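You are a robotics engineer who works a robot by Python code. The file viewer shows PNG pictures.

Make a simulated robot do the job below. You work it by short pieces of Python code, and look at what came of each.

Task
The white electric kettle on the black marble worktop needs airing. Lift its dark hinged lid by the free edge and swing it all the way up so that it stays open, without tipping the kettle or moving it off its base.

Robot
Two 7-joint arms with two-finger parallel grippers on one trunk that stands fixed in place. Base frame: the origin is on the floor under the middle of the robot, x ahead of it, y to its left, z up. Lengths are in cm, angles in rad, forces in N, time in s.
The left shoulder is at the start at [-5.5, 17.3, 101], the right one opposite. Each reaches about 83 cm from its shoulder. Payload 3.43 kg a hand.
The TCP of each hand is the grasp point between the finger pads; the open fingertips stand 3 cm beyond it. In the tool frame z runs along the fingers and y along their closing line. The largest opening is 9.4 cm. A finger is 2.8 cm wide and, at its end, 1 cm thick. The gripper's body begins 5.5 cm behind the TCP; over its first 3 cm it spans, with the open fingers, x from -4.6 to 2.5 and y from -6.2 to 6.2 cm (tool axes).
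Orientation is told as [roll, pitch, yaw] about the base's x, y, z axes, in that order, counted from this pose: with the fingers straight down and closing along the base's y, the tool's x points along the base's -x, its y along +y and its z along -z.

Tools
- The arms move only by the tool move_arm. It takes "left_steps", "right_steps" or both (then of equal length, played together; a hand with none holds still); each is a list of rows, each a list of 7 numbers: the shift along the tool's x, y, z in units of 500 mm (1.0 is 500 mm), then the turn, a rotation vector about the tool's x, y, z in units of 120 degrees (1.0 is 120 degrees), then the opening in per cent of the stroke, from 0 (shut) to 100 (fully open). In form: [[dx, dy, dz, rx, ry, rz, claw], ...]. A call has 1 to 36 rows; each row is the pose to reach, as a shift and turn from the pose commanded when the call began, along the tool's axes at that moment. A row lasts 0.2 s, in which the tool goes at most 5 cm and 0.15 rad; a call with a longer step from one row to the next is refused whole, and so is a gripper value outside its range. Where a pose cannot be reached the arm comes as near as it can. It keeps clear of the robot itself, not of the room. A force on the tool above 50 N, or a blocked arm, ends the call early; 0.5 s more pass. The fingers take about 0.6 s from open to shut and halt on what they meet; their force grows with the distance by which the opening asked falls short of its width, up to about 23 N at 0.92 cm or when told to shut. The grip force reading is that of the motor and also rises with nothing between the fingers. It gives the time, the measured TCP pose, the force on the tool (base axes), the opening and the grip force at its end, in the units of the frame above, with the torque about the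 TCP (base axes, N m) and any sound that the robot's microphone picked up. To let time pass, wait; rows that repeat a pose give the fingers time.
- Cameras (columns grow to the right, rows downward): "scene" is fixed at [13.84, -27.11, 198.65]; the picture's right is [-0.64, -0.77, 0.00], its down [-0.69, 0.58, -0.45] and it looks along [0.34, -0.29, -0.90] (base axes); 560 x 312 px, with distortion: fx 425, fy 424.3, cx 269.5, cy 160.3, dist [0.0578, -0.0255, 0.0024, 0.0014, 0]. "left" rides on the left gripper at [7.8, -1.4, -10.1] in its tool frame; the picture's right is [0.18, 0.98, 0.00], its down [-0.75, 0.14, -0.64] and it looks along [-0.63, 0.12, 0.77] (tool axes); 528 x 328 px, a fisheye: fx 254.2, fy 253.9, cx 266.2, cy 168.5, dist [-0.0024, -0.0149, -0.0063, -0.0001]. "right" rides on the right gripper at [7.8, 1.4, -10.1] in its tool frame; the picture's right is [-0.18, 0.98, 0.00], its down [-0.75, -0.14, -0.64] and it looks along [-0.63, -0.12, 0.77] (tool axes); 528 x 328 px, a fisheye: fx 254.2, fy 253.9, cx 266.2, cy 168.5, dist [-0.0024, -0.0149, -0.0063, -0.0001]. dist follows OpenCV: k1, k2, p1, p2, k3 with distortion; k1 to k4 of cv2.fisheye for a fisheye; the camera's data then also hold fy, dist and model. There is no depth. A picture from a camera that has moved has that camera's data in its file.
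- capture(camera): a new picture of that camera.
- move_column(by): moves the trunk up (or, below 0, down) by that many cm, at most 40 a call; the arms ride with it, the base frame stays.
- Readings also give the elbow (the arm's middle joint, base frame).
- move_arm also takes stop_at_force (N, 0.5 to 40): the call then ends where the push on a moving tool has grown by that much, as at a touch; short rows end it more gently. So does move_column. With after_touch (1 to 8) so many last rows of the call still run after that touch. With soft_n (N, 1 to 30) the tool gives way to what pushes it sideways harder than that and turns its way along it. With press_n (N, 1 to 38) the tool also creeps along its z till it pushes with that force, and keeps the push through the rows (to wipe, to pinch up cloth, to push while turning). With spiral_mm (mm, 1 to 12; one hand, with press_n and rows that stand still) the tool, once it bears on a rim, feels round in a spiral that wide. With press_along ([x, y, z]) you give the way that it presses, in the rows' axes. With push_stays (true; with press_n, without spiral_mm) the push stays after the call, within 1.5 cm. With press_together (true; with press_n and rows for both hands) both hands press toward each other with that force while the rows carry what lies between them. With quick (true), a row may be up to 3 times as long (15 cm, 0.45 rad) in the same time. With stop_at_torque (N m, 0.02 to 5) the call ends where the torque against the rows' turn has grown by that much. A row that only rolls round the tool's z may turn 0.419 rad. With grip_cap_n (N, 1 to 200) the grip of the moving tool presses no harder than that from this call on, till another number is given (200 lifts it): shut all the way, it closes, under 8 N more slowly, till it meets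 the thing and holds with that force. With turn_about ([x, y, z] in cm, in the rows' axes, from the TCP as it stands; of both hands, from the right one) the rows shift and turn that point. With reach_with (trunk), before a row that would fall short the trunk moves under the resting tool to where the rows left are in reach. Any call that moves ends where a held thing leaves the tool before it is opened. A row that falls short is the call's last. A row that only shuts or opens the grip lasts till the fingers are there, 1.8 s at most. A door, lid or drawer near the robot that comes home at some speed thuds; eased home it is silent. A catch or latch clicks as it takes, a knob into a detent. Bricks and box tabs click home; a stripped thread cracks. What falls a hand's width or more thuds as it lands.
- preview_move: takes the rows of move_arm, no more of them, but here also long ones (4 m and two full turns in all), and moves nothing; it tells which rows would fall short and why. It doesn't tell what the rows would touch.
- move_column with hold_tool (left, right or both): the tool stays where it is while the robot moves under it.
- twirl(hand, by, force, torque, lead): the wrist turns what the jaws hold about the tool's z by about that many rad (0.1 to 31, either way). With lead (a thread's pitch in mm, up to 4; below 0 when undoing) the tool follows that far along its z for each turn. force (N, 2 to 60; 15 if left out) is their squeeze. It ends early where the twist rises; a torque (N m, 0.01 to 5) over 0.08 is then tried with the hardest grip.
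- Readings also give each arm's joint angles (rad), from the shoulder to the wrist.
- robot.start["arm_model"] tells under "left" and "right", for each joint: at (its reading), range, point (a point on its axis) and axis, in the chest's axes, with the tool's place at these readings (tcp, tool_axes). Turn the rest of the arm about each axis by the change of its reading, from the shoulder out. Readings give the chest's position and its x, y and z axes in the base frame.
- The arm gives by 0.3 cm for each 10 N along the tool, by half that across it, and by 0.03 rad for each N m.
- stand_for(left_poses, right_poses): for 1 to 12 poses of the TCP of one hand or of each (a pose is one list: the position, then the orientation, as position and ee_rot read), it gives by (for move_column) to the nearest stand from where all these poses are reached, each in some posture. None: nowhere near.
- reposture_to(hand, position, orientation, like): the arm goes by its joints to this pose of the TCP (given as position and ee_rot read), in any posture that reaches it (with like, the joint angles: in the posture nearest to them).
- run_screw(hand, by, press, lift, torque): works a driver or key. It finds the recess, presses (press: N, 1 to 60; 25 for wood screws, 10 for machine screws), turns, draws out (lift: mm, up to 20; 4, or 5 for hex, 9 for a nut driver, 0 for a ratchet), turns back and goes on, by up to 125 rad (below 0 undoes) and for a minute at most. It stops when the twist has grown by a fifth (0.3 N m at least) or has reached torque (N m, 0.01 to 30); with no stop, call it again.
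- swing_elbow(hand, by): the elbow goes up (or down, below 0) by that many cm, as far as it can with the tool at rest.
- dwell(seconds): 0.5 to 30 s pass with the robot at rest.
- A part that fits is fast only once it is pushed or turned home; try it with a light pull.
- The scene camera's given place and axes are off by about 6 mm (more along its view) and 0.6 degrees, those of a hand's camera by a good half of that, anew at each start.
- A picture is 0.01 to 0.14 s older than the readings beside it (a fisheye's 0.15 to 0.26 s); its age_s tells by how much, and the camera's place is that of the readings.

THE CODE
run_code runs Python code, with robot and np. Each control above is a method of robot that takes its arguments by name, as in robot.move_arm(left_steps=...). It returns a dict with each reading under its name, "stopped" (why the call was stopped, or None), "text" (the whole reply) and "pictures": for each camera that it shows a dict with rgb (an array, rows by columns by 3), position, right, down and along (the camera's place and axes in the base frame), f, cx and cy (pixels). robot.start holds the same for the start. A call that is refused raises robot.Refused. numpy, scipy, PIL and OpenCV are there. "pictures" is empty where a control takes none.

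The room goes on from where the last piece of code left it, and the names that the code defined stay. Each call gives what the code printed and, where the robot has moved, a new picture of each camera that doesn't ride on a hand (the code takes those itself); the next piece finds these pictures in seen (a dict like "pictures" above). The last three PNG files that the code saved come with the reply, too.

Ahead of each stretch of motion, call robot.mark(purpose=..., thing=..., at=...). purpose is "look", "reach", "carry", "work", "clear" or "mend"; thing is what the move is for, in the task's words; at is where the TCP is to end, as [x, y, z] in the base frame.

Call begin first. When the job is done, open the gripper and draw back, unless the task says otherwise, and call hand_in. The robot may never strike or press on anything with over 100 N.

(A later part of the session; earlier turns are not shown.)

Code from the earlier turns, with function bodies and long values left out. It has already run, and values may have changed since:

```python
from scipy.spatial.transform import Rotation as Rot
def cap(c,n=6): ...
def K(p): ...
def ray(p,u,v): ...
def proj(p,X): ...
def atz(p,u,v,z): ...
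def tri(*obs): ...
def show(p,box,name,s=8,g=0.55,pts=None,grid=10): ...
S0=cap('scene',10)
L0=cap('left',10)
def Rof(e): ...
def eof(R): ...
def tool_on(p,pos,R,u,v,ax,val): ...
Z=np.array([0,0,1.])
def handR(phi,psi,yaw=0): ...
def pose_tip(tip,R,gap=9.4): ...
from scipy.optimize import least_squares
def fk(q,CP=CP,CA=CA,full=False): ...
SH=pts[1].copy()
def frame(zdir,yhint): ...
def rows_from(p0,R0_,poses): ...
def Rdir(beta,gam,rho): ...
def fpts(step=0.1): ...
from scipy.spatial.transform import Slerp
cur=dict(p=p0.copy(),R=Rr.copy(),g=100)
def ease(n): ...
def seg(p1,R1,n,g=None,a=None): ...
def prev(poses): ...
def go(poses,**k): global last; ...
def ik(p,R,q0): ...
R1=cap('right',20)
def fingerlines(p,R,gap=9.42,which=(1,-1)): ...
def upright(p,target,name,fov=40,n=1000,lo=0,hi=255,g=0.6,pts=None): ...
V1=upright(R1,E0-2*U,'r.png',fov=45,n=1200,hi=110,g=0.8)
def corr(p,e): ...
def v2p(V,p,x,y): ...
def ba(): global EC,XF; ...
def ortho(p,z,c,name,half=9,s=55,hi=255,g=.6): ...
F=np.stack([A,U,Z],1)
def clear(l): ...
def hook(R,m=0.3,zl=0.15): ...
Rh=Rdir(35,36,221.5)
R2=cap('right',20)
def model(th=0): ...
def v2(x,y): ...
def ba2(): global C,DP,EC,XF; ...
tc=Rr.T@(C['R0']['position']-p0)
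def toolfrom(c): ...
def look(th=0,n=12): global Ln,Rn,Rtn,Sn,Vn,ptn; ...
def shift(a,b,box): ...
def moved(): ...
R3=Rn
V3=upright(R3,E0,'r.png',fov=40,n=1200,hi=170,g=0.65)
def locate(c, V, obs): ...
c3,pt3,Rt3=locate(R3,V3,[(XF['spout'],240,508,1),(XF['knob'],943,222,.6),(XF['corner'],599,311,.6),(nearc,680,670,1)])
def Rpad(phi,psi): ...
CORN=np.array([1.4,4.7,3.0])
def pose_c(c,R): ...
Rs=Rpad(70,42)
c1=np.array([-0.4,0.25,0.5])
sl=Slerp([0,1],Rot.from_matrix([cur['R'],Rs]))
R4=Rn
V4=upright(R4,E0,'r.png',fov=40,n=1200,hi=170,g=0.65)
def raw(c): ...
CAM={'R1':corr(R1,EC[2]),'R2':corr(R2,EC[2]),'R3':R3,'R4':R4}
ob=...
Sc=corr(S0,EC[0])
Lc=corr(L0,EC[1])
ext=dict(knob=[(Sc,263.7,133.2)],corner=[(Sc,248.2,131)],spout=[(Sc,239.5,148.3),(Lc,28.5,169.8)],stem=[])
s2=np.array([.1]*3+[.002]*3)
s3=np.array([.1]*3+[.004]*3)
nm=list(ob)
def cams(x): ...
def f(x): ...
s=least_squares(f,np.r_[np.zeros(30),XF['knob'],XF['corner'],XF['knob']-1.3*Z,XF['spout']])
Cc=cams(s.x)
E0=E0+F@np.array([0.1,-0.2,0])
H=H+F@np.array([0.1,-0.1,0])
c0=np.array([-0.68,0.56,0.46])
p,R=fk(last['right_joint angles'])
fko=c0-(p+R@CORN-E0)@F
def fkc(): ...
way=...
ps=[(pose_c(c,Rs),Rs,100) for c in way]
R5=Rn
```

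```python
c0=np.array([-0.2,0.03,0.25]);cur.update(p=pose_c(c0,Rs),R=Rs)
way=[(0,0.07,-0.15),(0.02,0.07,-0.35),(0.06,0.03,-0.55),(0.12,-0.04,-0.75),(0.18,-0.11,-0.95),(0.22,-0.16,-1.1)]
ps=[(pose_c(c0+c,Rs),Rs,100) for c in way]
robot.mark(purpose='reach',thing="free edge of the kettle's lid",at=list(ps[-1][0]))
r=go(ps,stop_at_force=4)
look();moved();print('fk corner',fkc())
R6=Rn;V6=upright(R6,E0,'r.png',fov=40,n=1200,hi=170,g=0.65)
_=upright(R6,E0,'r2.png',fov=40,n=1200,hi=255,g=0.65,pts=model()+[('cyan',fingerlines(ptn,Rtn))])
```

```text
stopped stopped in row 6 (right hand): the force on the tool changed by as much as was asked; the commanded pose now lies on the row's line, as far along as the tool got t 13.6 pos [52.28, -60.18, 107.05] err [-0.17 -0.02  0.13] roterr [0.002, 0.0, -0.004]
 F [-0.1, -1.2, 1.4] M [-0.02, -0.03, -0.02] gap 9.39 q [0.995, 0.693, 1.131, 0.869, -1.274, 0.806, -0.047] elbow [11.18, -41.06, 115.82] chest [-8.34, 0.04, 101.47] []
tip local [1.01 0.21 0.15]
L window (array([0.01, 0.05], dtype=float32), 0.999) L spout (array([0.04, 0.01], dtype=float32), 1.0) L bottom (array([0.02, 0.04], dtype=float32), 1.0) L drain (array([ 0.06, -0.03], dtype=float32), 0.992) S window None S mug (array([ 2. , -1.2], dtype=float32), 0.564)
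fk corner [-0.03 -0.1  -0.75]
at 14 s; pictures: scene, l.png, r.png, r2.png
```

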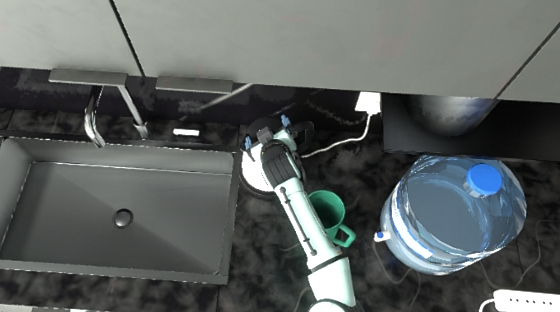

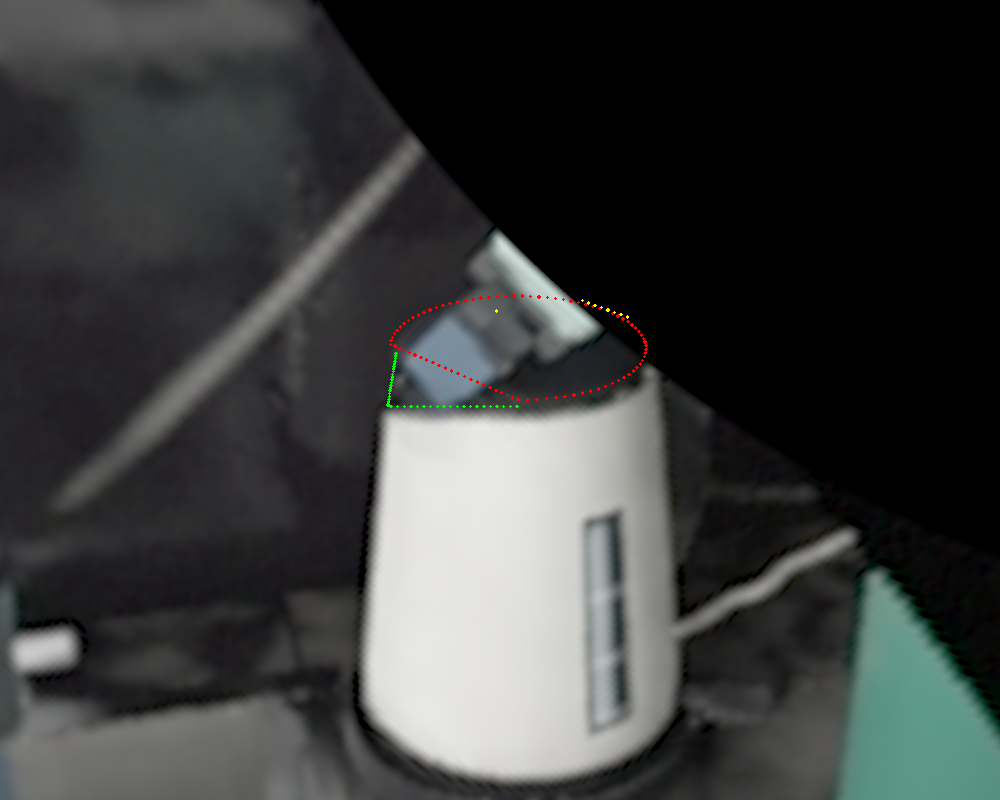

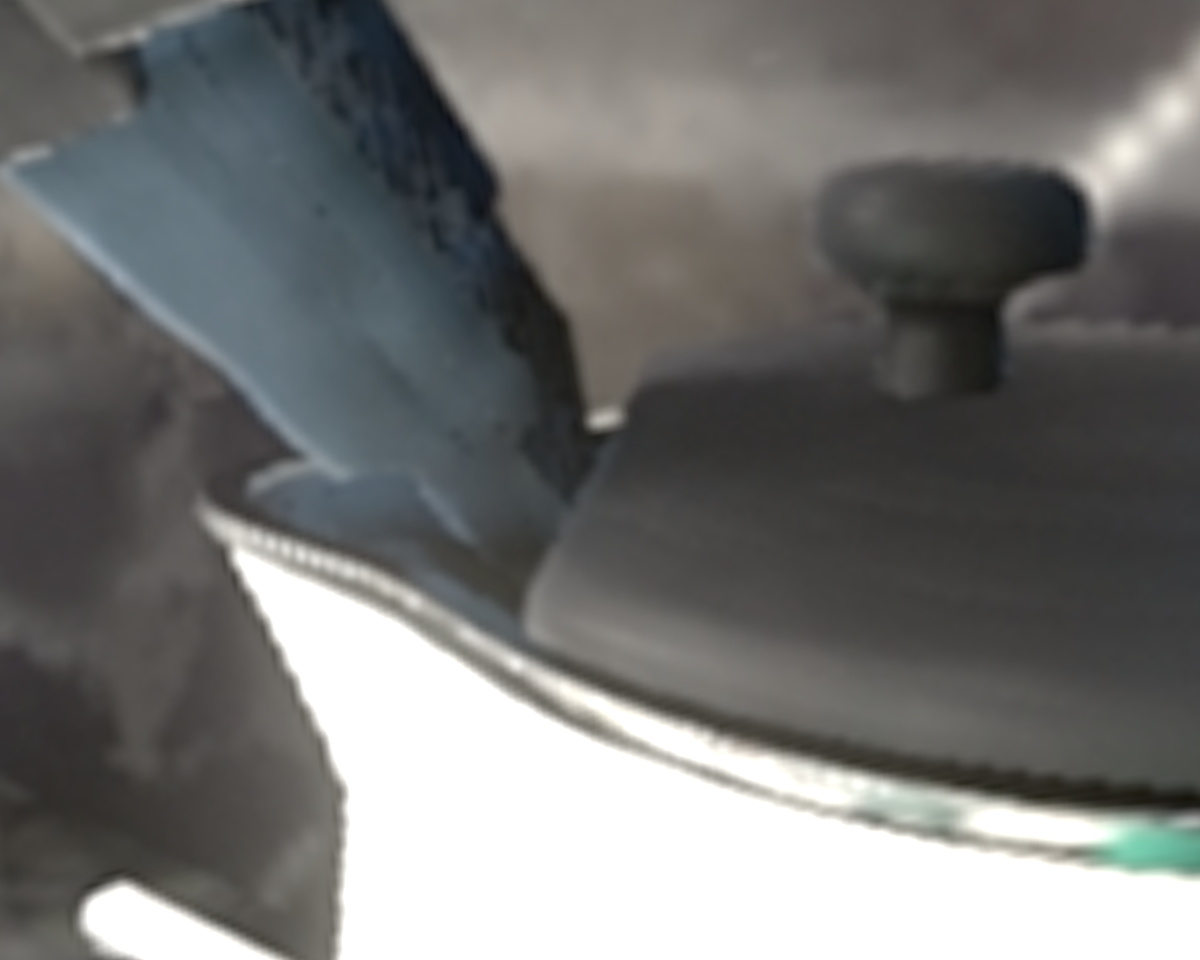

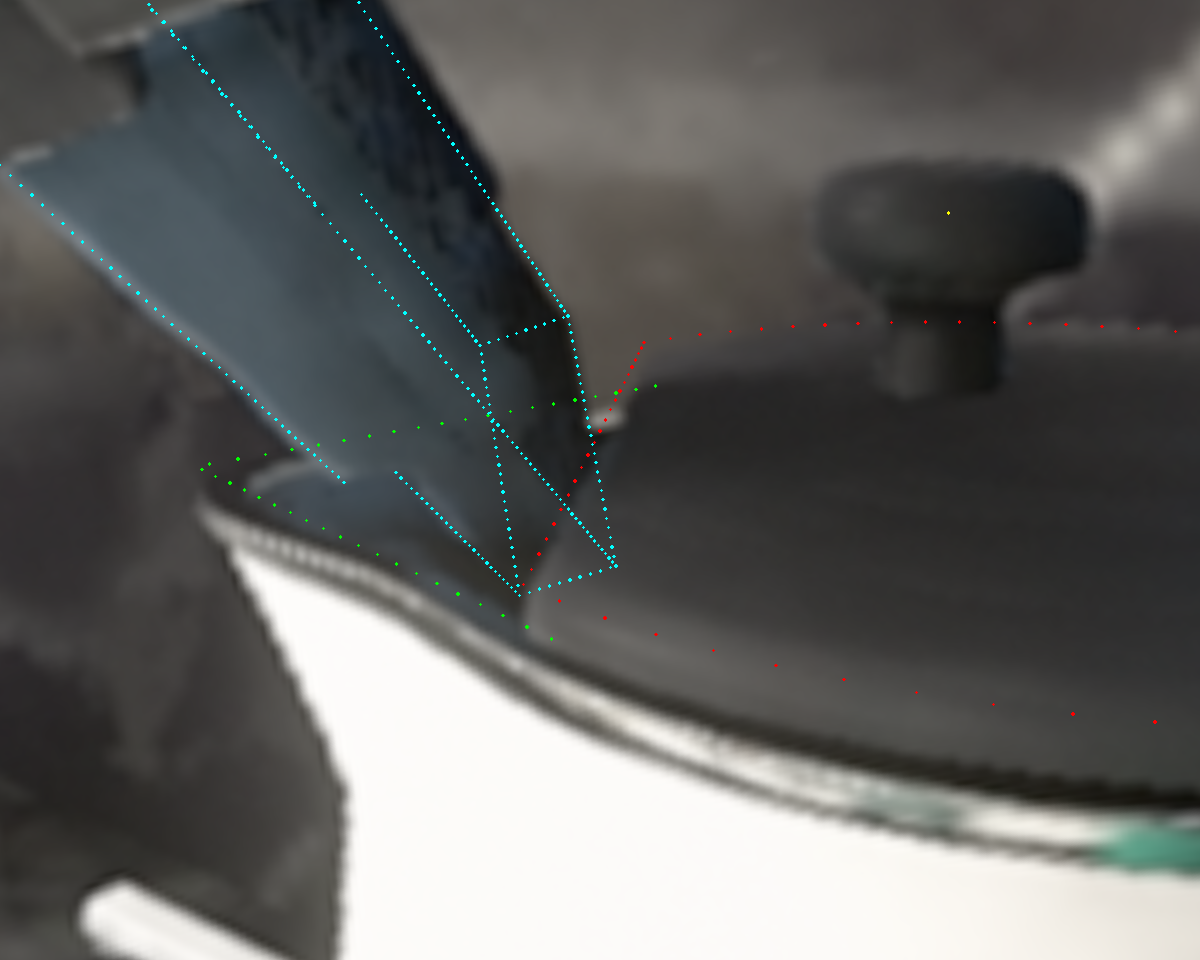

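```python
Hl=(H-E0)@F;print(Hl)
c0=np.array([-0.03,-0.18,-0.75]);cur.update(p=pose_c(c0,Rs),R=Rs)
def arcpose(th,phi,psi,s_=0.7,rad=10.07,a=-0.03):
    t,f=np.radians([th-2,phi]);R=Rpad(phi,psi)
    c=np.array([a,Hl[1]+rad*np.cos(t)-s_*np.cos(f),Hl[2]+rad*np.sin(t)-s_*np.sin(f)])
    return (pose_c(c,R),R,100)
ths=[0,1.2,3,5.2,7.6,10.2,13,16,19,22,25,27.5,29,30]
ps=[arcpose(t,np.interp(t,[0,4,30],[70,70,50]),np.interp(t,[0,4,30],[42,42,38])) for t in ths]
print([round(float(np.linalg.norm(p-20.5*R[:,2]-SH)),1) for p,R,g in ps]);prev(ps)
robot.mark(purpose='work',thing="kettle's lid",at=list(ps[-1][0]))
r=go(ps,stop_at_force=7)
look(30);moved();print('fk corner',fkc(),(cur['p']+cur['R']@CORN-E0)@F)
```

```text
[  0.06 -10.18   0.42]
[59.3, 59.3, 59.4, 59.4, 59.2, 59.1, 58.9, 58.7, 58.5, 58.4, 58.2, 58.1, 58.0, 58.0]
every row is in reach
stopped None t 17.2 pos [52.17, -60.13, 113.19] err [-0.05 -0.1  -0.  ] roterr [0.003, -0.003, 0.001]
 F [0.7, 1.0, 0.5] M [0.05, -0.08, -0.02] gap 9.4 q [0.953, 0.55, 0.991, 0.979, -1.484, 0.714, 0.003] elbow [10.29, -39.15, 119.4] chest [-8.33, 0.05, 101.47] []
tip local [ 0.86 -0.97  5.6 ]
L window (array([-0.02, -0.02], dtype=float32), 0.999) L spout (array([ 0.  , -0.03], dtype=float32), 1.0) L bottom (array([-0.01, -0.02], dtype=float32), 1.0) L drain (array([ 0.09, -0.03], dtype=float32), 0.984) S window None S mug (array([ 0.11, -0.11], dtype=float32), 0.718)
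fk corner [-0.02 -1.61  4.64] [-0.03 -1.74  4.61]
at 17 s; pictures: scene, r.png, l.png
```

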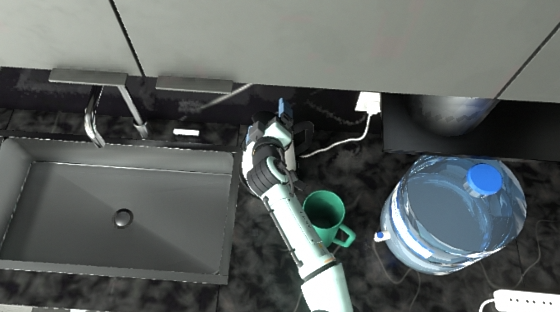

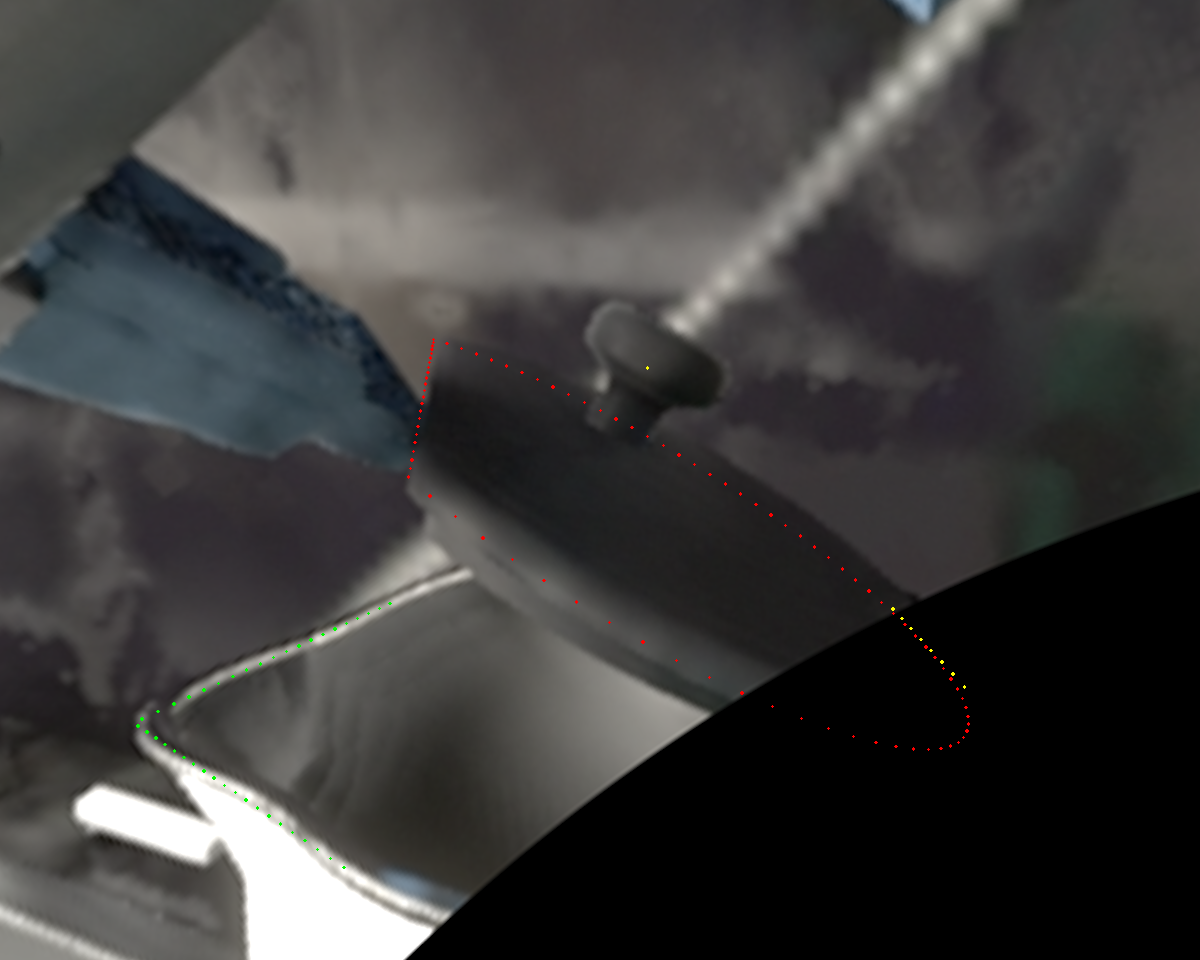

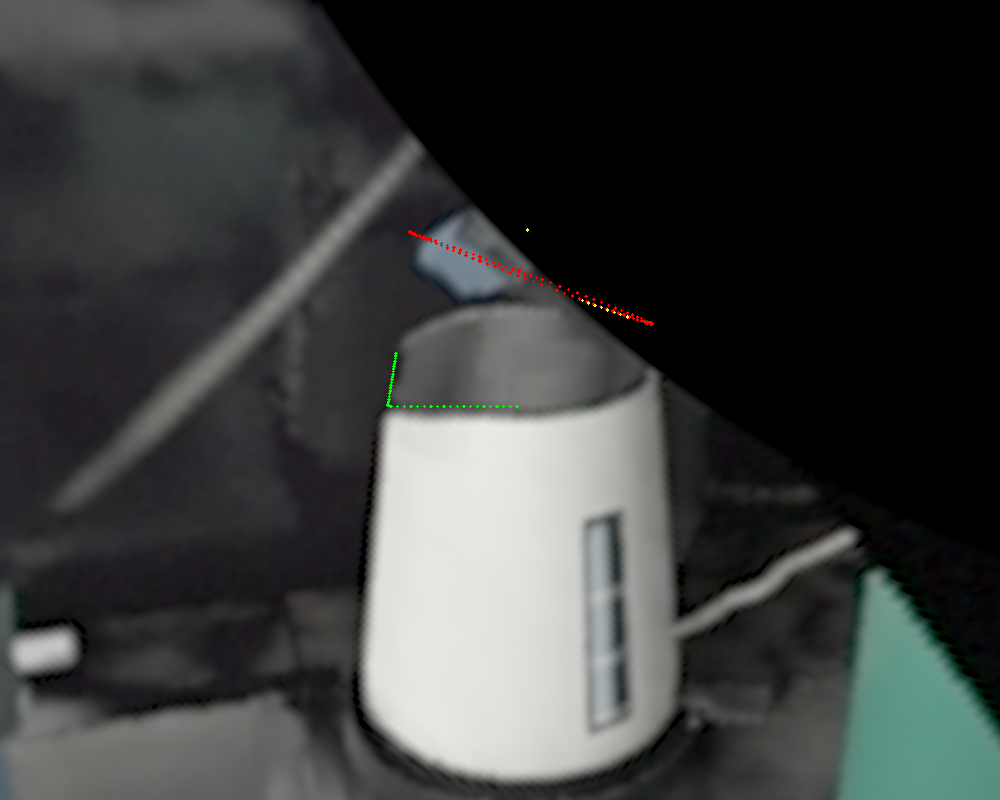

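```python
def arc2(th,phi,psi,rad=9.4,a=-0.03):
    t=np.radians(th);R=Rpad(phi,psi)
    return (pose_c([a,Hl[1]+rad*np.cos(t),Hl[2]+rad*np.sin(t)],R),R,100)
c=(cur['p']+cur['R']@CORN-E0)@F-Hl;t0=np.degrees(np.arctan2(c[2],c[1]));r0=np.hypot(c[1],c[2]);print(t0,r0)
ps=[arc2(t0+(86-t0)*s_,50-2*s_,38-16*s_,r0-0.03*s_) for s_ in ease(24)]
print([round(float(np.linalg.norm(p-20.5*R[:,2]-SH)),1) for p,R,g in ps+[arc2(115,48,20)]]);prev(ps)
robot.mark(purpose='work',thing="kettle's lid",at=list(ps[-1][0]))
r=go(ps,stop_at_force=5)
look(88);moved();print('fk corner',fkc(),(cur['p']+cur['R']@CORN-E0)@F)
show(Sn,(215,80,345,210),'s.png',s=8,g=0.6,pts=model(88))
```

```text
26.405633020235943 9.424619993310996
[58.0, 58.0, 58.0, 58.0, 58.0, 58.1, 58.1, 58.2, 58.2, 58.3, 58.4, 58.5, 58.7, 58.8, 58.9, 59.0, 59.2, 59.3, 59.4, 59.5, 59.6, 59.7, 59.7, 59.7, 61.7]
every row is in reach
stopped stopped in row 21 (right hand): the force on the tool changed by as much as was asked; the commanded pose now lies on the row's line, as far along as the tool got t 22.2 pos [49.63, -66.38, 118.15] err [0.2  1.14 0.11] roterr [0.016, 0.011, -0.019]
 F [0.6, 1.0, 3.7] M [0.09, -0.11, -0.01] gap 9.34 q [1.189, 0.62, 1.239, 0.846, -1.208, 0.475, -0.476] elbow [7.57, -42.07, 117.74] chest [-8.35, 0.07, 101.47] []
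tip local [ 0.5  -7.55 10.95]
L window (array([-0.09, -0.06], dtype=float32), 0.999) L spout (array([-0.07, -0.08], dtype=float32), 0.998) L bottom (array([-0.12, -0.04], dtype=float32), 0.999) L drain (array([-0.02, -0.03], dtype=float32), 0.986) S window (array([ 0.15, -0.06], dtype=float32), 0.991) S mug (array([-3.21, -0.73], dtype=float32), 0.264)
fk corner [-0.17 -8.41  9.99] [-0.17 -8.35  9.9 ]
at 22 s; pictures: scene, r.png, l.png, s.png
```

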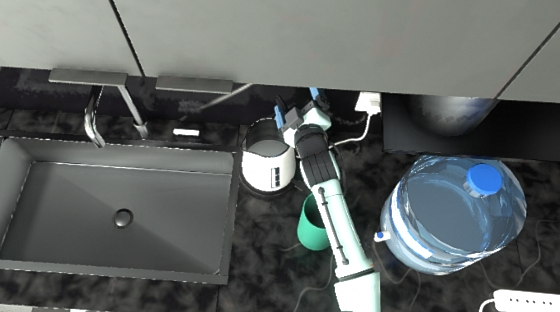

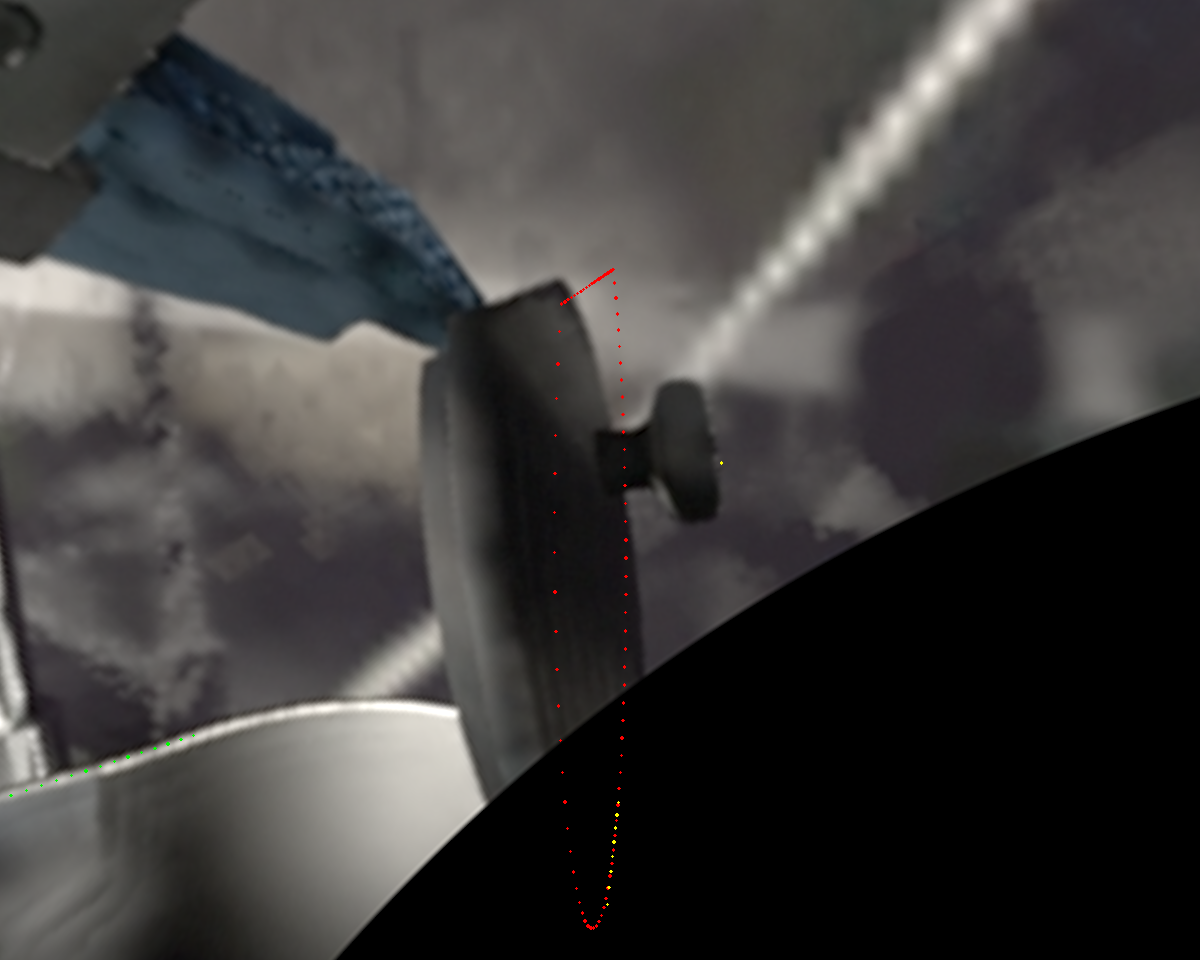

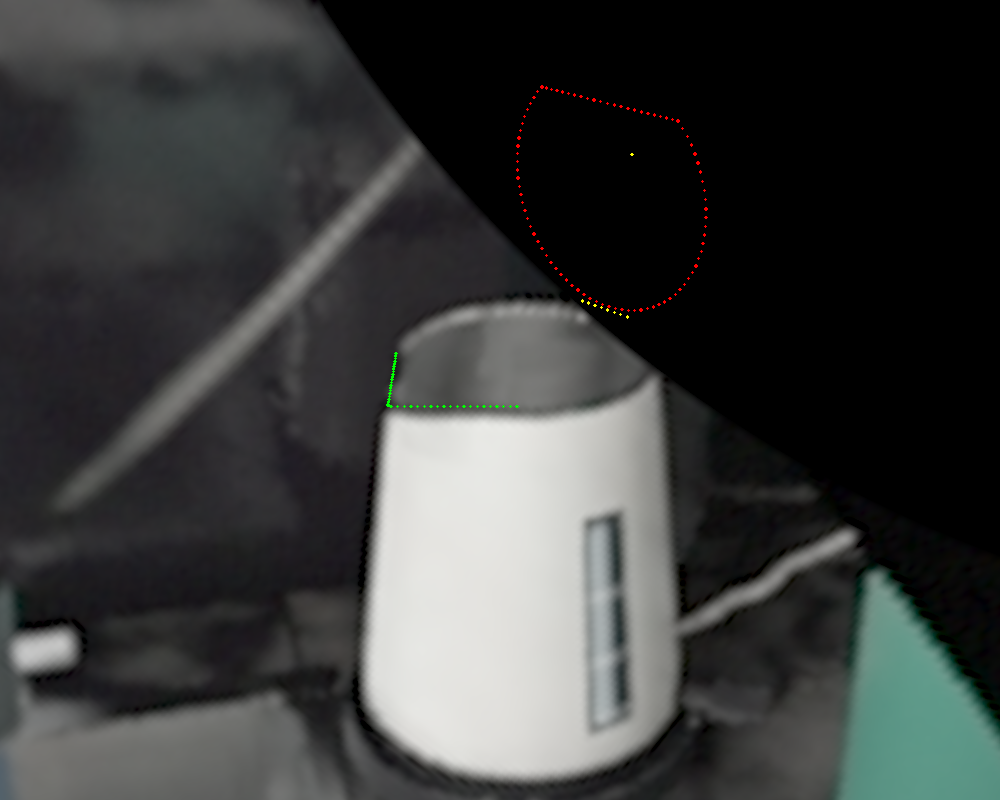

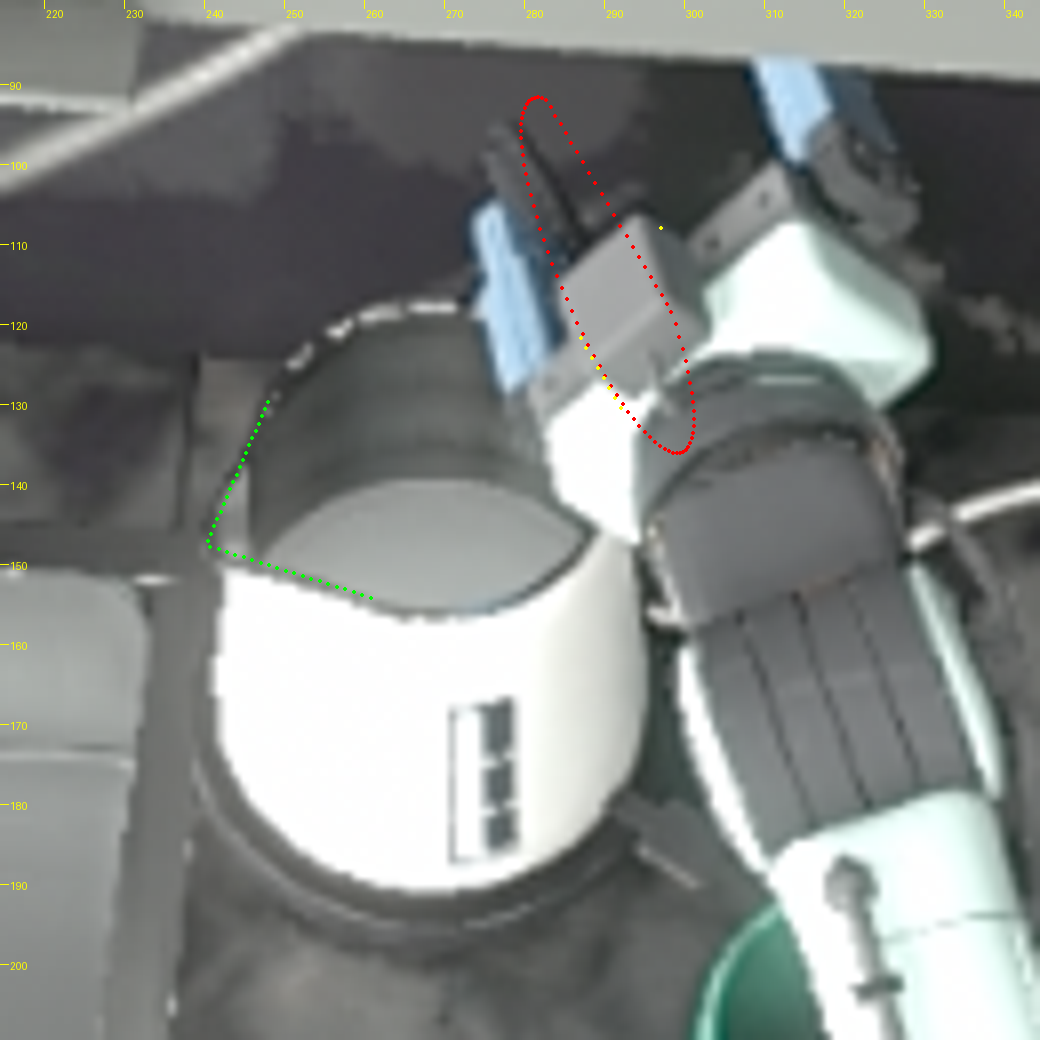

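```python
R7=Rn;V7=Vn
def ata(c,V,x,y,a):
    o,d=ray(c,*v2p(V,c,x,y));o=(o-E0)@F;d=d@F;q=o+d*(a-o[0])/d[0];w=q-Hl
    return q,round(float(np.degrees(np.arctan2(w[2],w[1]))),1),round(float(np.hypot(w[1],w[2])),2)
def pol(X):
    w=(X-E0)@F-Hl;return w[0],round(float(np.degrees(np.arctan2(w[2],w[1]))),1),round(float(np.hypot(w[1],w[2])),2)
print('closed knob',pol(XF['knob']),'corner',pol(XF['corner']))
print('knob',ata(R7,V7,686,451,0.15),'far corner',ata(R7,V7,560,279,3.88),'near under',ata(R7,V7,449,318,-4.1),'lip',ata(R7,V7,424,362,-3.8),ata(R7,V7,446,352,-3.8))
print('finger corner',pol(ptn+Rtn@CORN),'back',pol(ptn+Rtn@[1.4,5.6,3]),'far',pol(ptn+Rtn@[-1.4,4.7,3]))
tg=ptn+Rtn@CORN
_=upright(R7,tg,'r.png',fov=40,n=1200,hi=170,g=0.6,pts=model(82)+[('cyan',fingerlines(ptn,Rtn))])
print(last['text'])
```

```text
closed knob (np.float64(0.09402416454355483), 15.2, 7.5) corner (np.float64(3.821123074871072), 0.1, 10.19)
knob (array([  0.15, -11.32,   7.91]), 98.7, 7.58) far corner (array([ 3.88, -8.83, 10.42]), 82.3, 10.09) near under (array([-4.1 , -8.56, 10.43]), 80.8, 10.14) lip (array([-3.8 , -8.16,  9.88]), 78.0, 9.67) (array([-3.8 , -8.43, 10.  ]), 79.7, 9.74)
finger corner (np.float64(-0.11289986016493311), 79.5, 9.73) back (np.float64(-0.10830620445610972), 74.7, 9.3) far (np.float64(1.0039990376759087), 73.2, 12.01)
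time: 22.2
left_position: [29.48, -3.8, 122.26]
left_ee_rot: [0.0, 0.001, 0.0]
left_contact_force: [0.1, -0.4, -0.2]
left_moment: [0.01, 0.01, -0.02]
left_finger_gap: 9.39
left_gripper_force: 0.2
left_joint angles: [-1.049, 0.461, -0.286, 0.944, -0.23, 1.892, 0.7]
left_elbow: [8.21, 13.06, 130.49]
right_position: [49.63, -66.38, 118.15]
right_ee_rot: [-1.15, -0.763, 0.729]
right_contact_force: [0.6, 1.0, 3.7]
right_moment: [0.09, -0.11, -0.01]
right_finger_gap: 9.34
right_gripper_force: 0.0
right_joint angles: [1.189, 0.62, 1.239, 0.846, -1.208, 0.475, -0.476]
right_elbow: [7.57, -42.07, 117.74]
right joints allow a turn about the tool's z of: [4.712, -2.443]
trunk travel left (down, up): [-28.6, 4.9]
chest position: [-8.35, 0.07, 101.47]
chest axes: [[0.9905, 0.0, -0.1375], [0.0, 1.0, -0.0003], [0.1375, 0.0003, 0.9905]]
stopped in row 21 (right hand): the force on the tool changed by as much as was asked; the commanded pose now lies on the row's line, as far along as the tool got
at 22 s; pictures: r.png
```

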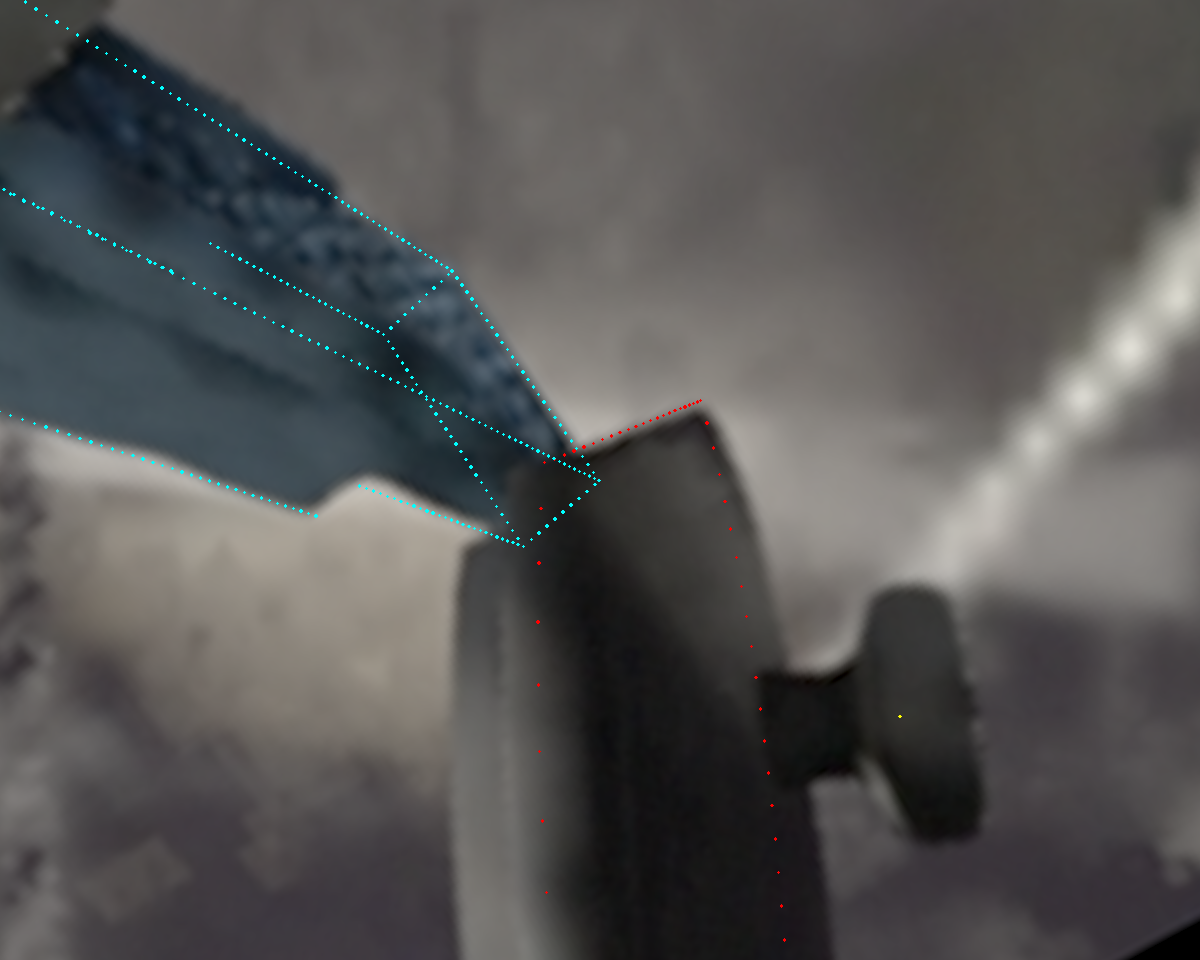

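```python
Rl_=F.T@cur['R'];ph0=np.degrees(np.arctan2(Rl_[1,1],-Rl_[2,1]));psi0=np.degrees(np.arccos(Rl_[0,2]));print(ph0,psi0)
p_,R_,_=arc2(79.3,ph0,psi0,9.6);cur.update(p=p_,R=R_)
ps=[arc2(79.3+3.5*s_,ph0+(65-ph0)*s_,psi0+(19-psi0)*s_,9.6+0.08*min(1,2*s_)) for s_ in ease(6)]
ps2=[arc2(t,65+(t-82.8)*0.9,np.interp(t,[82.8,115],[19,12]),9.68) for t in np.arange(83.8,116,1.0)]
print([round(float(np.linalg.norm(p-20.5*R[:,2]-SH)),1) for p,R,g in ps+ps2[::4]]);prev(ps+ps2[::2])
robot.mark(purpose='work',thing="kettle's lid",at=list(ps[-1][0]))
r=go(ps,stop_at_force=8)
look(86);moved();print('fk corner',pol(E0+F@fkc()),pol(ptn+Rtn@CORN))
_=upright(Rn,ptn+Rtn@CORN,'r.png',fov=40,n=1200,hi=170,g=0.6,pts=model(86)+[('cyan',fingerlines(ptn,Rtn))])
```

```text
48.721343430463776 23.36629508362119
[59.6, 59.9, 60.2, 60.6, 60.8, 60.9, 61.0, 61.6, 62.1, 62.6, 63.1, 63.5, 63.9, 64.3, 64.6]
right hand would fall short: row 14, 15, 16, 17, 18, 19, 20, 21, 22, 23 (row 14: the arm is stretched; short by 0.4 cm and 0.035 rad; no clear posture reaches the last pose from here; with reach_with the robot looks for a place from which the rows are in reach)
stopped None t 24.0 pos [48.92, -68.1, 117.51] err [-0.17  0.22  0.11] roterr [-0.007, 0.001, 0.004]
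 F [-1.6, 1.0, 3.1] M [0.14, -0.03, 0.04] gap 9.39 q [1.201, 0.75, 1.445, 0.689, -0.993, 0.567, -0.656] elbow [7.4, -43.84, 114.4] chest [-8.36, 0.08, 101.47] []
tip local [ 0.26 -8.24 11.34]
L window (array([-0.05, -0.08], dtype=float32), 0.999) L spout (array([-0.1 , -0.07], dtype=float32), 0.998) L bottom (array([-0.08, -0.07], dtype=float32), 1.0) L drain (array([ 0.  , -0.01], dtype=float32), 0.987) S window (array([ 0.17, -0.04], dtype=float32), 0.988) S mug (array([12.96, 40.11], dtype=float32), 0.727)
fk corner (np.float64(-0.19111678667618348), 81.4, 9.76) (np.float64(-0.24906424444873965), 82.0, 9.82)
at 24 s; pictures: scene, l.png, r.png
```

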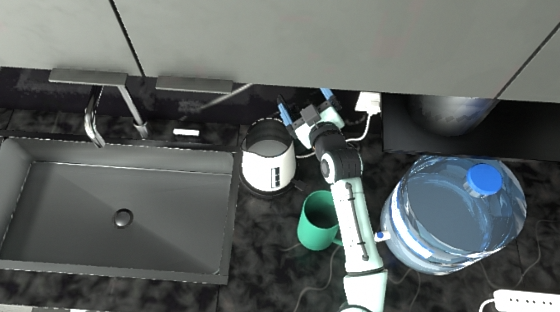

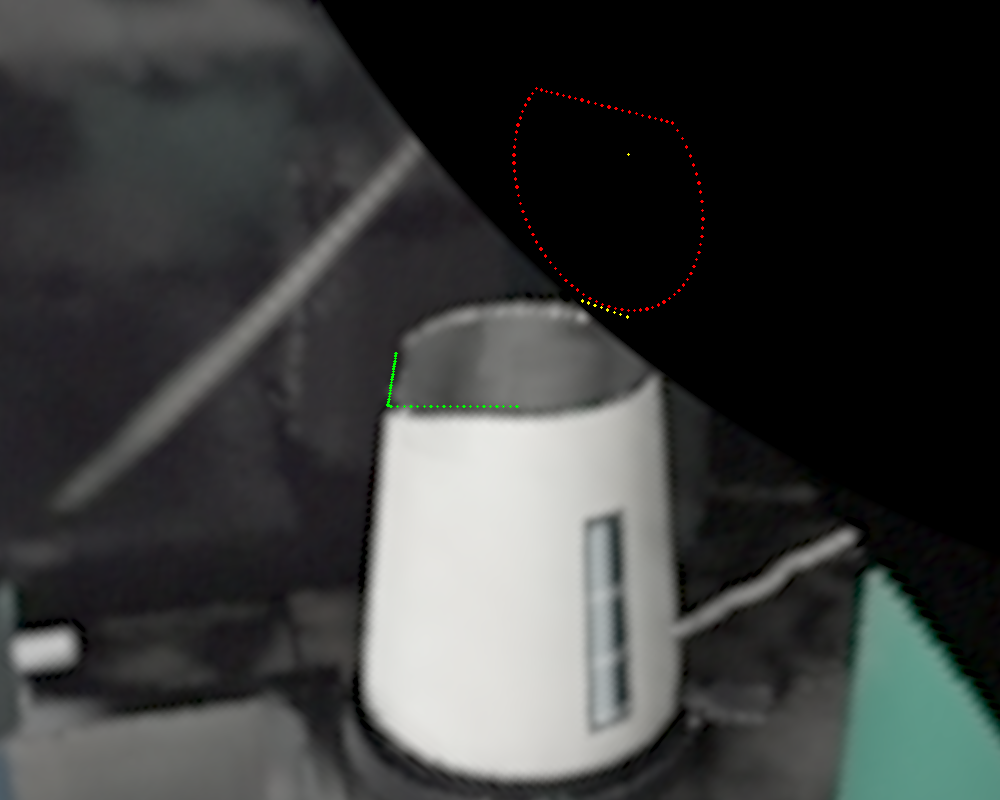

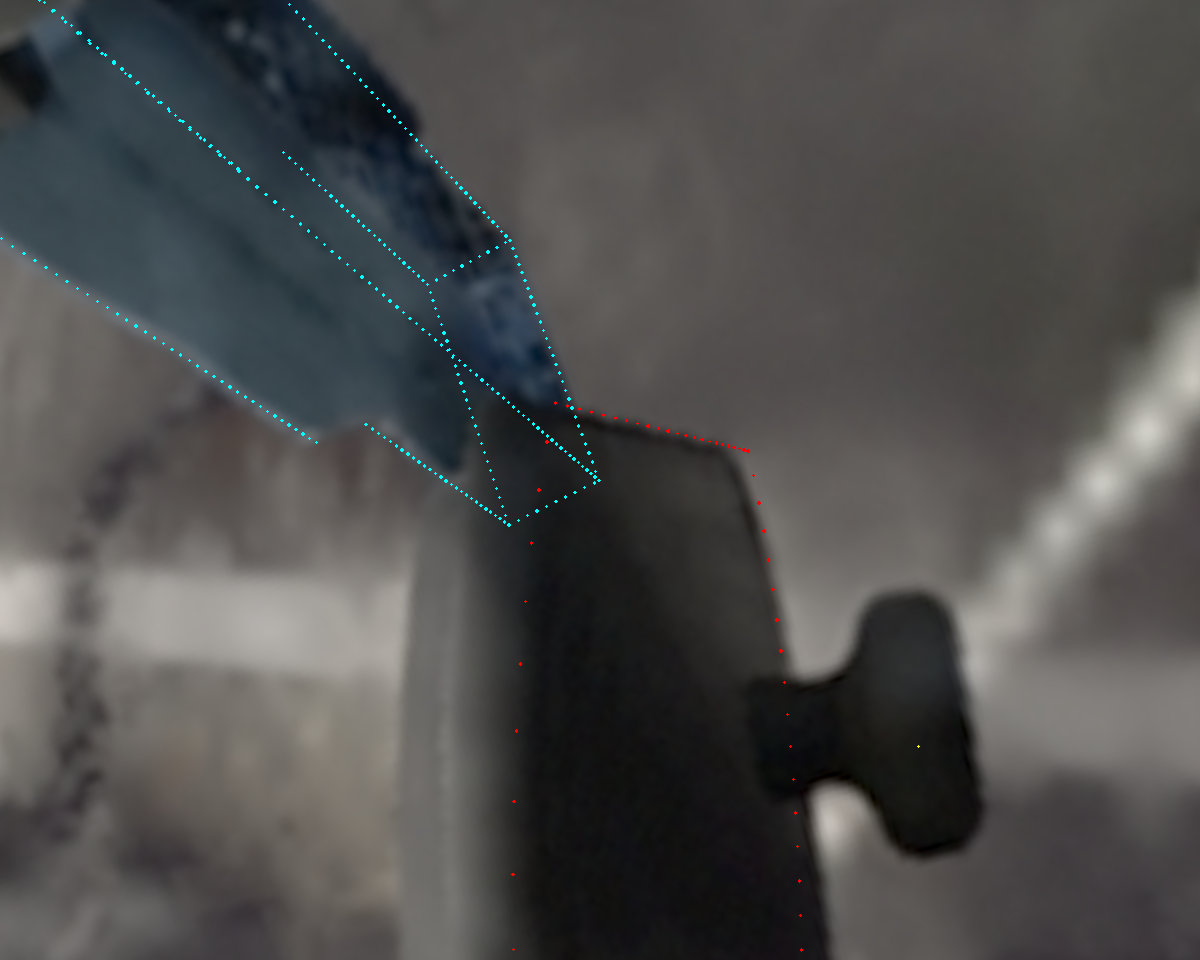

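```python
for ph,psi in [(65,19),(65,10),(55,10),(55,5),(45,10),(45,5)]:
    print(ph,psi,[round(float(np.linalg.norm(p-20.5*R[:,2]-SH)),1) for p,R,g in [arc2(t,ph,psi,9.8) for t in (86,95,105,115)]])
ps=[arc2(82.8+3*s_,65-1*s_,19-1*s_,9.68+0.13*min(1,1.5*s_),-0.03-0.1*s_) for s_ in (0.25,0.5,0.75,1)]
robot.mark(purpose='work',thing="kettle's lid",at=list(ps[-1][0]))
r=go(ps,stop_at_force=7)
def lidlook(th):
    look(th);moved();print('corner',pol(E0+F@fkc()),pol(ptn+Rtn@CORN),'F local',np.array(last['right_contact_force'])@F)
    global Vz
    Vz=upright(Rn,ptn+Rtn@CORN,'r2.png',fov=40,n=1200,hi=170,g=0.6,pts=model(th)+[('cyan',fingerlines(ptn,Rtn))])
lidlook(88)
```

```text
65 19 [61.2, 62.0, 62.9, 63.6]
65 10 [60.1, 61.0, 61.9, 62.7]
55 10 [59.5, 60.3, 61.2, 62.0]
55 5 [59.3, 60.2, 61.1, 62.0]
45 10 [58.8, 59.6, 60.5, 61.2]
45 5 [58.8, 59.7, 60.6, 61.4]
stopped None t 25.3 pos [48.74, -68.43, 117.43] err [-0.1   0.28 -0.16] roterr [-0.0, -0.002, -0.001]
 F [1.0, 1.8, 2.3] M [0.13, -0.11, 0.04] gap 9.39 q [1.225, 0.754, 1.459, 0.71, -0.988, 0.541, -0.672] elbow [7.2, -43.98, 114.39] chest [-8.33, 0.07, 101.47] []
tip local [ 0.16 -8.74 11.27]
L window (array([-0.4 , -0.19], dtype=float32), 0.997) L spout (array([-0.7 , -0.06], dtype=float32), 0.999) L bottom (array([-0.3 , -0.02], dtype=float32), 0.997) L drain (array([-0.09, -0.08], dtype=float32), 0.965) S window (array([ 0.49, -0.3 ], dtype=float32), 0.967) S mug None
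corner (np.float64(-0.2773499720034917), 83.7, 9.71) (np.float64(-0.333148978035534), 85.0, 9.69) F local [0.5 2.  2.3]
at 25 s; pictures: scene, r.png, l.png, r2.png
```

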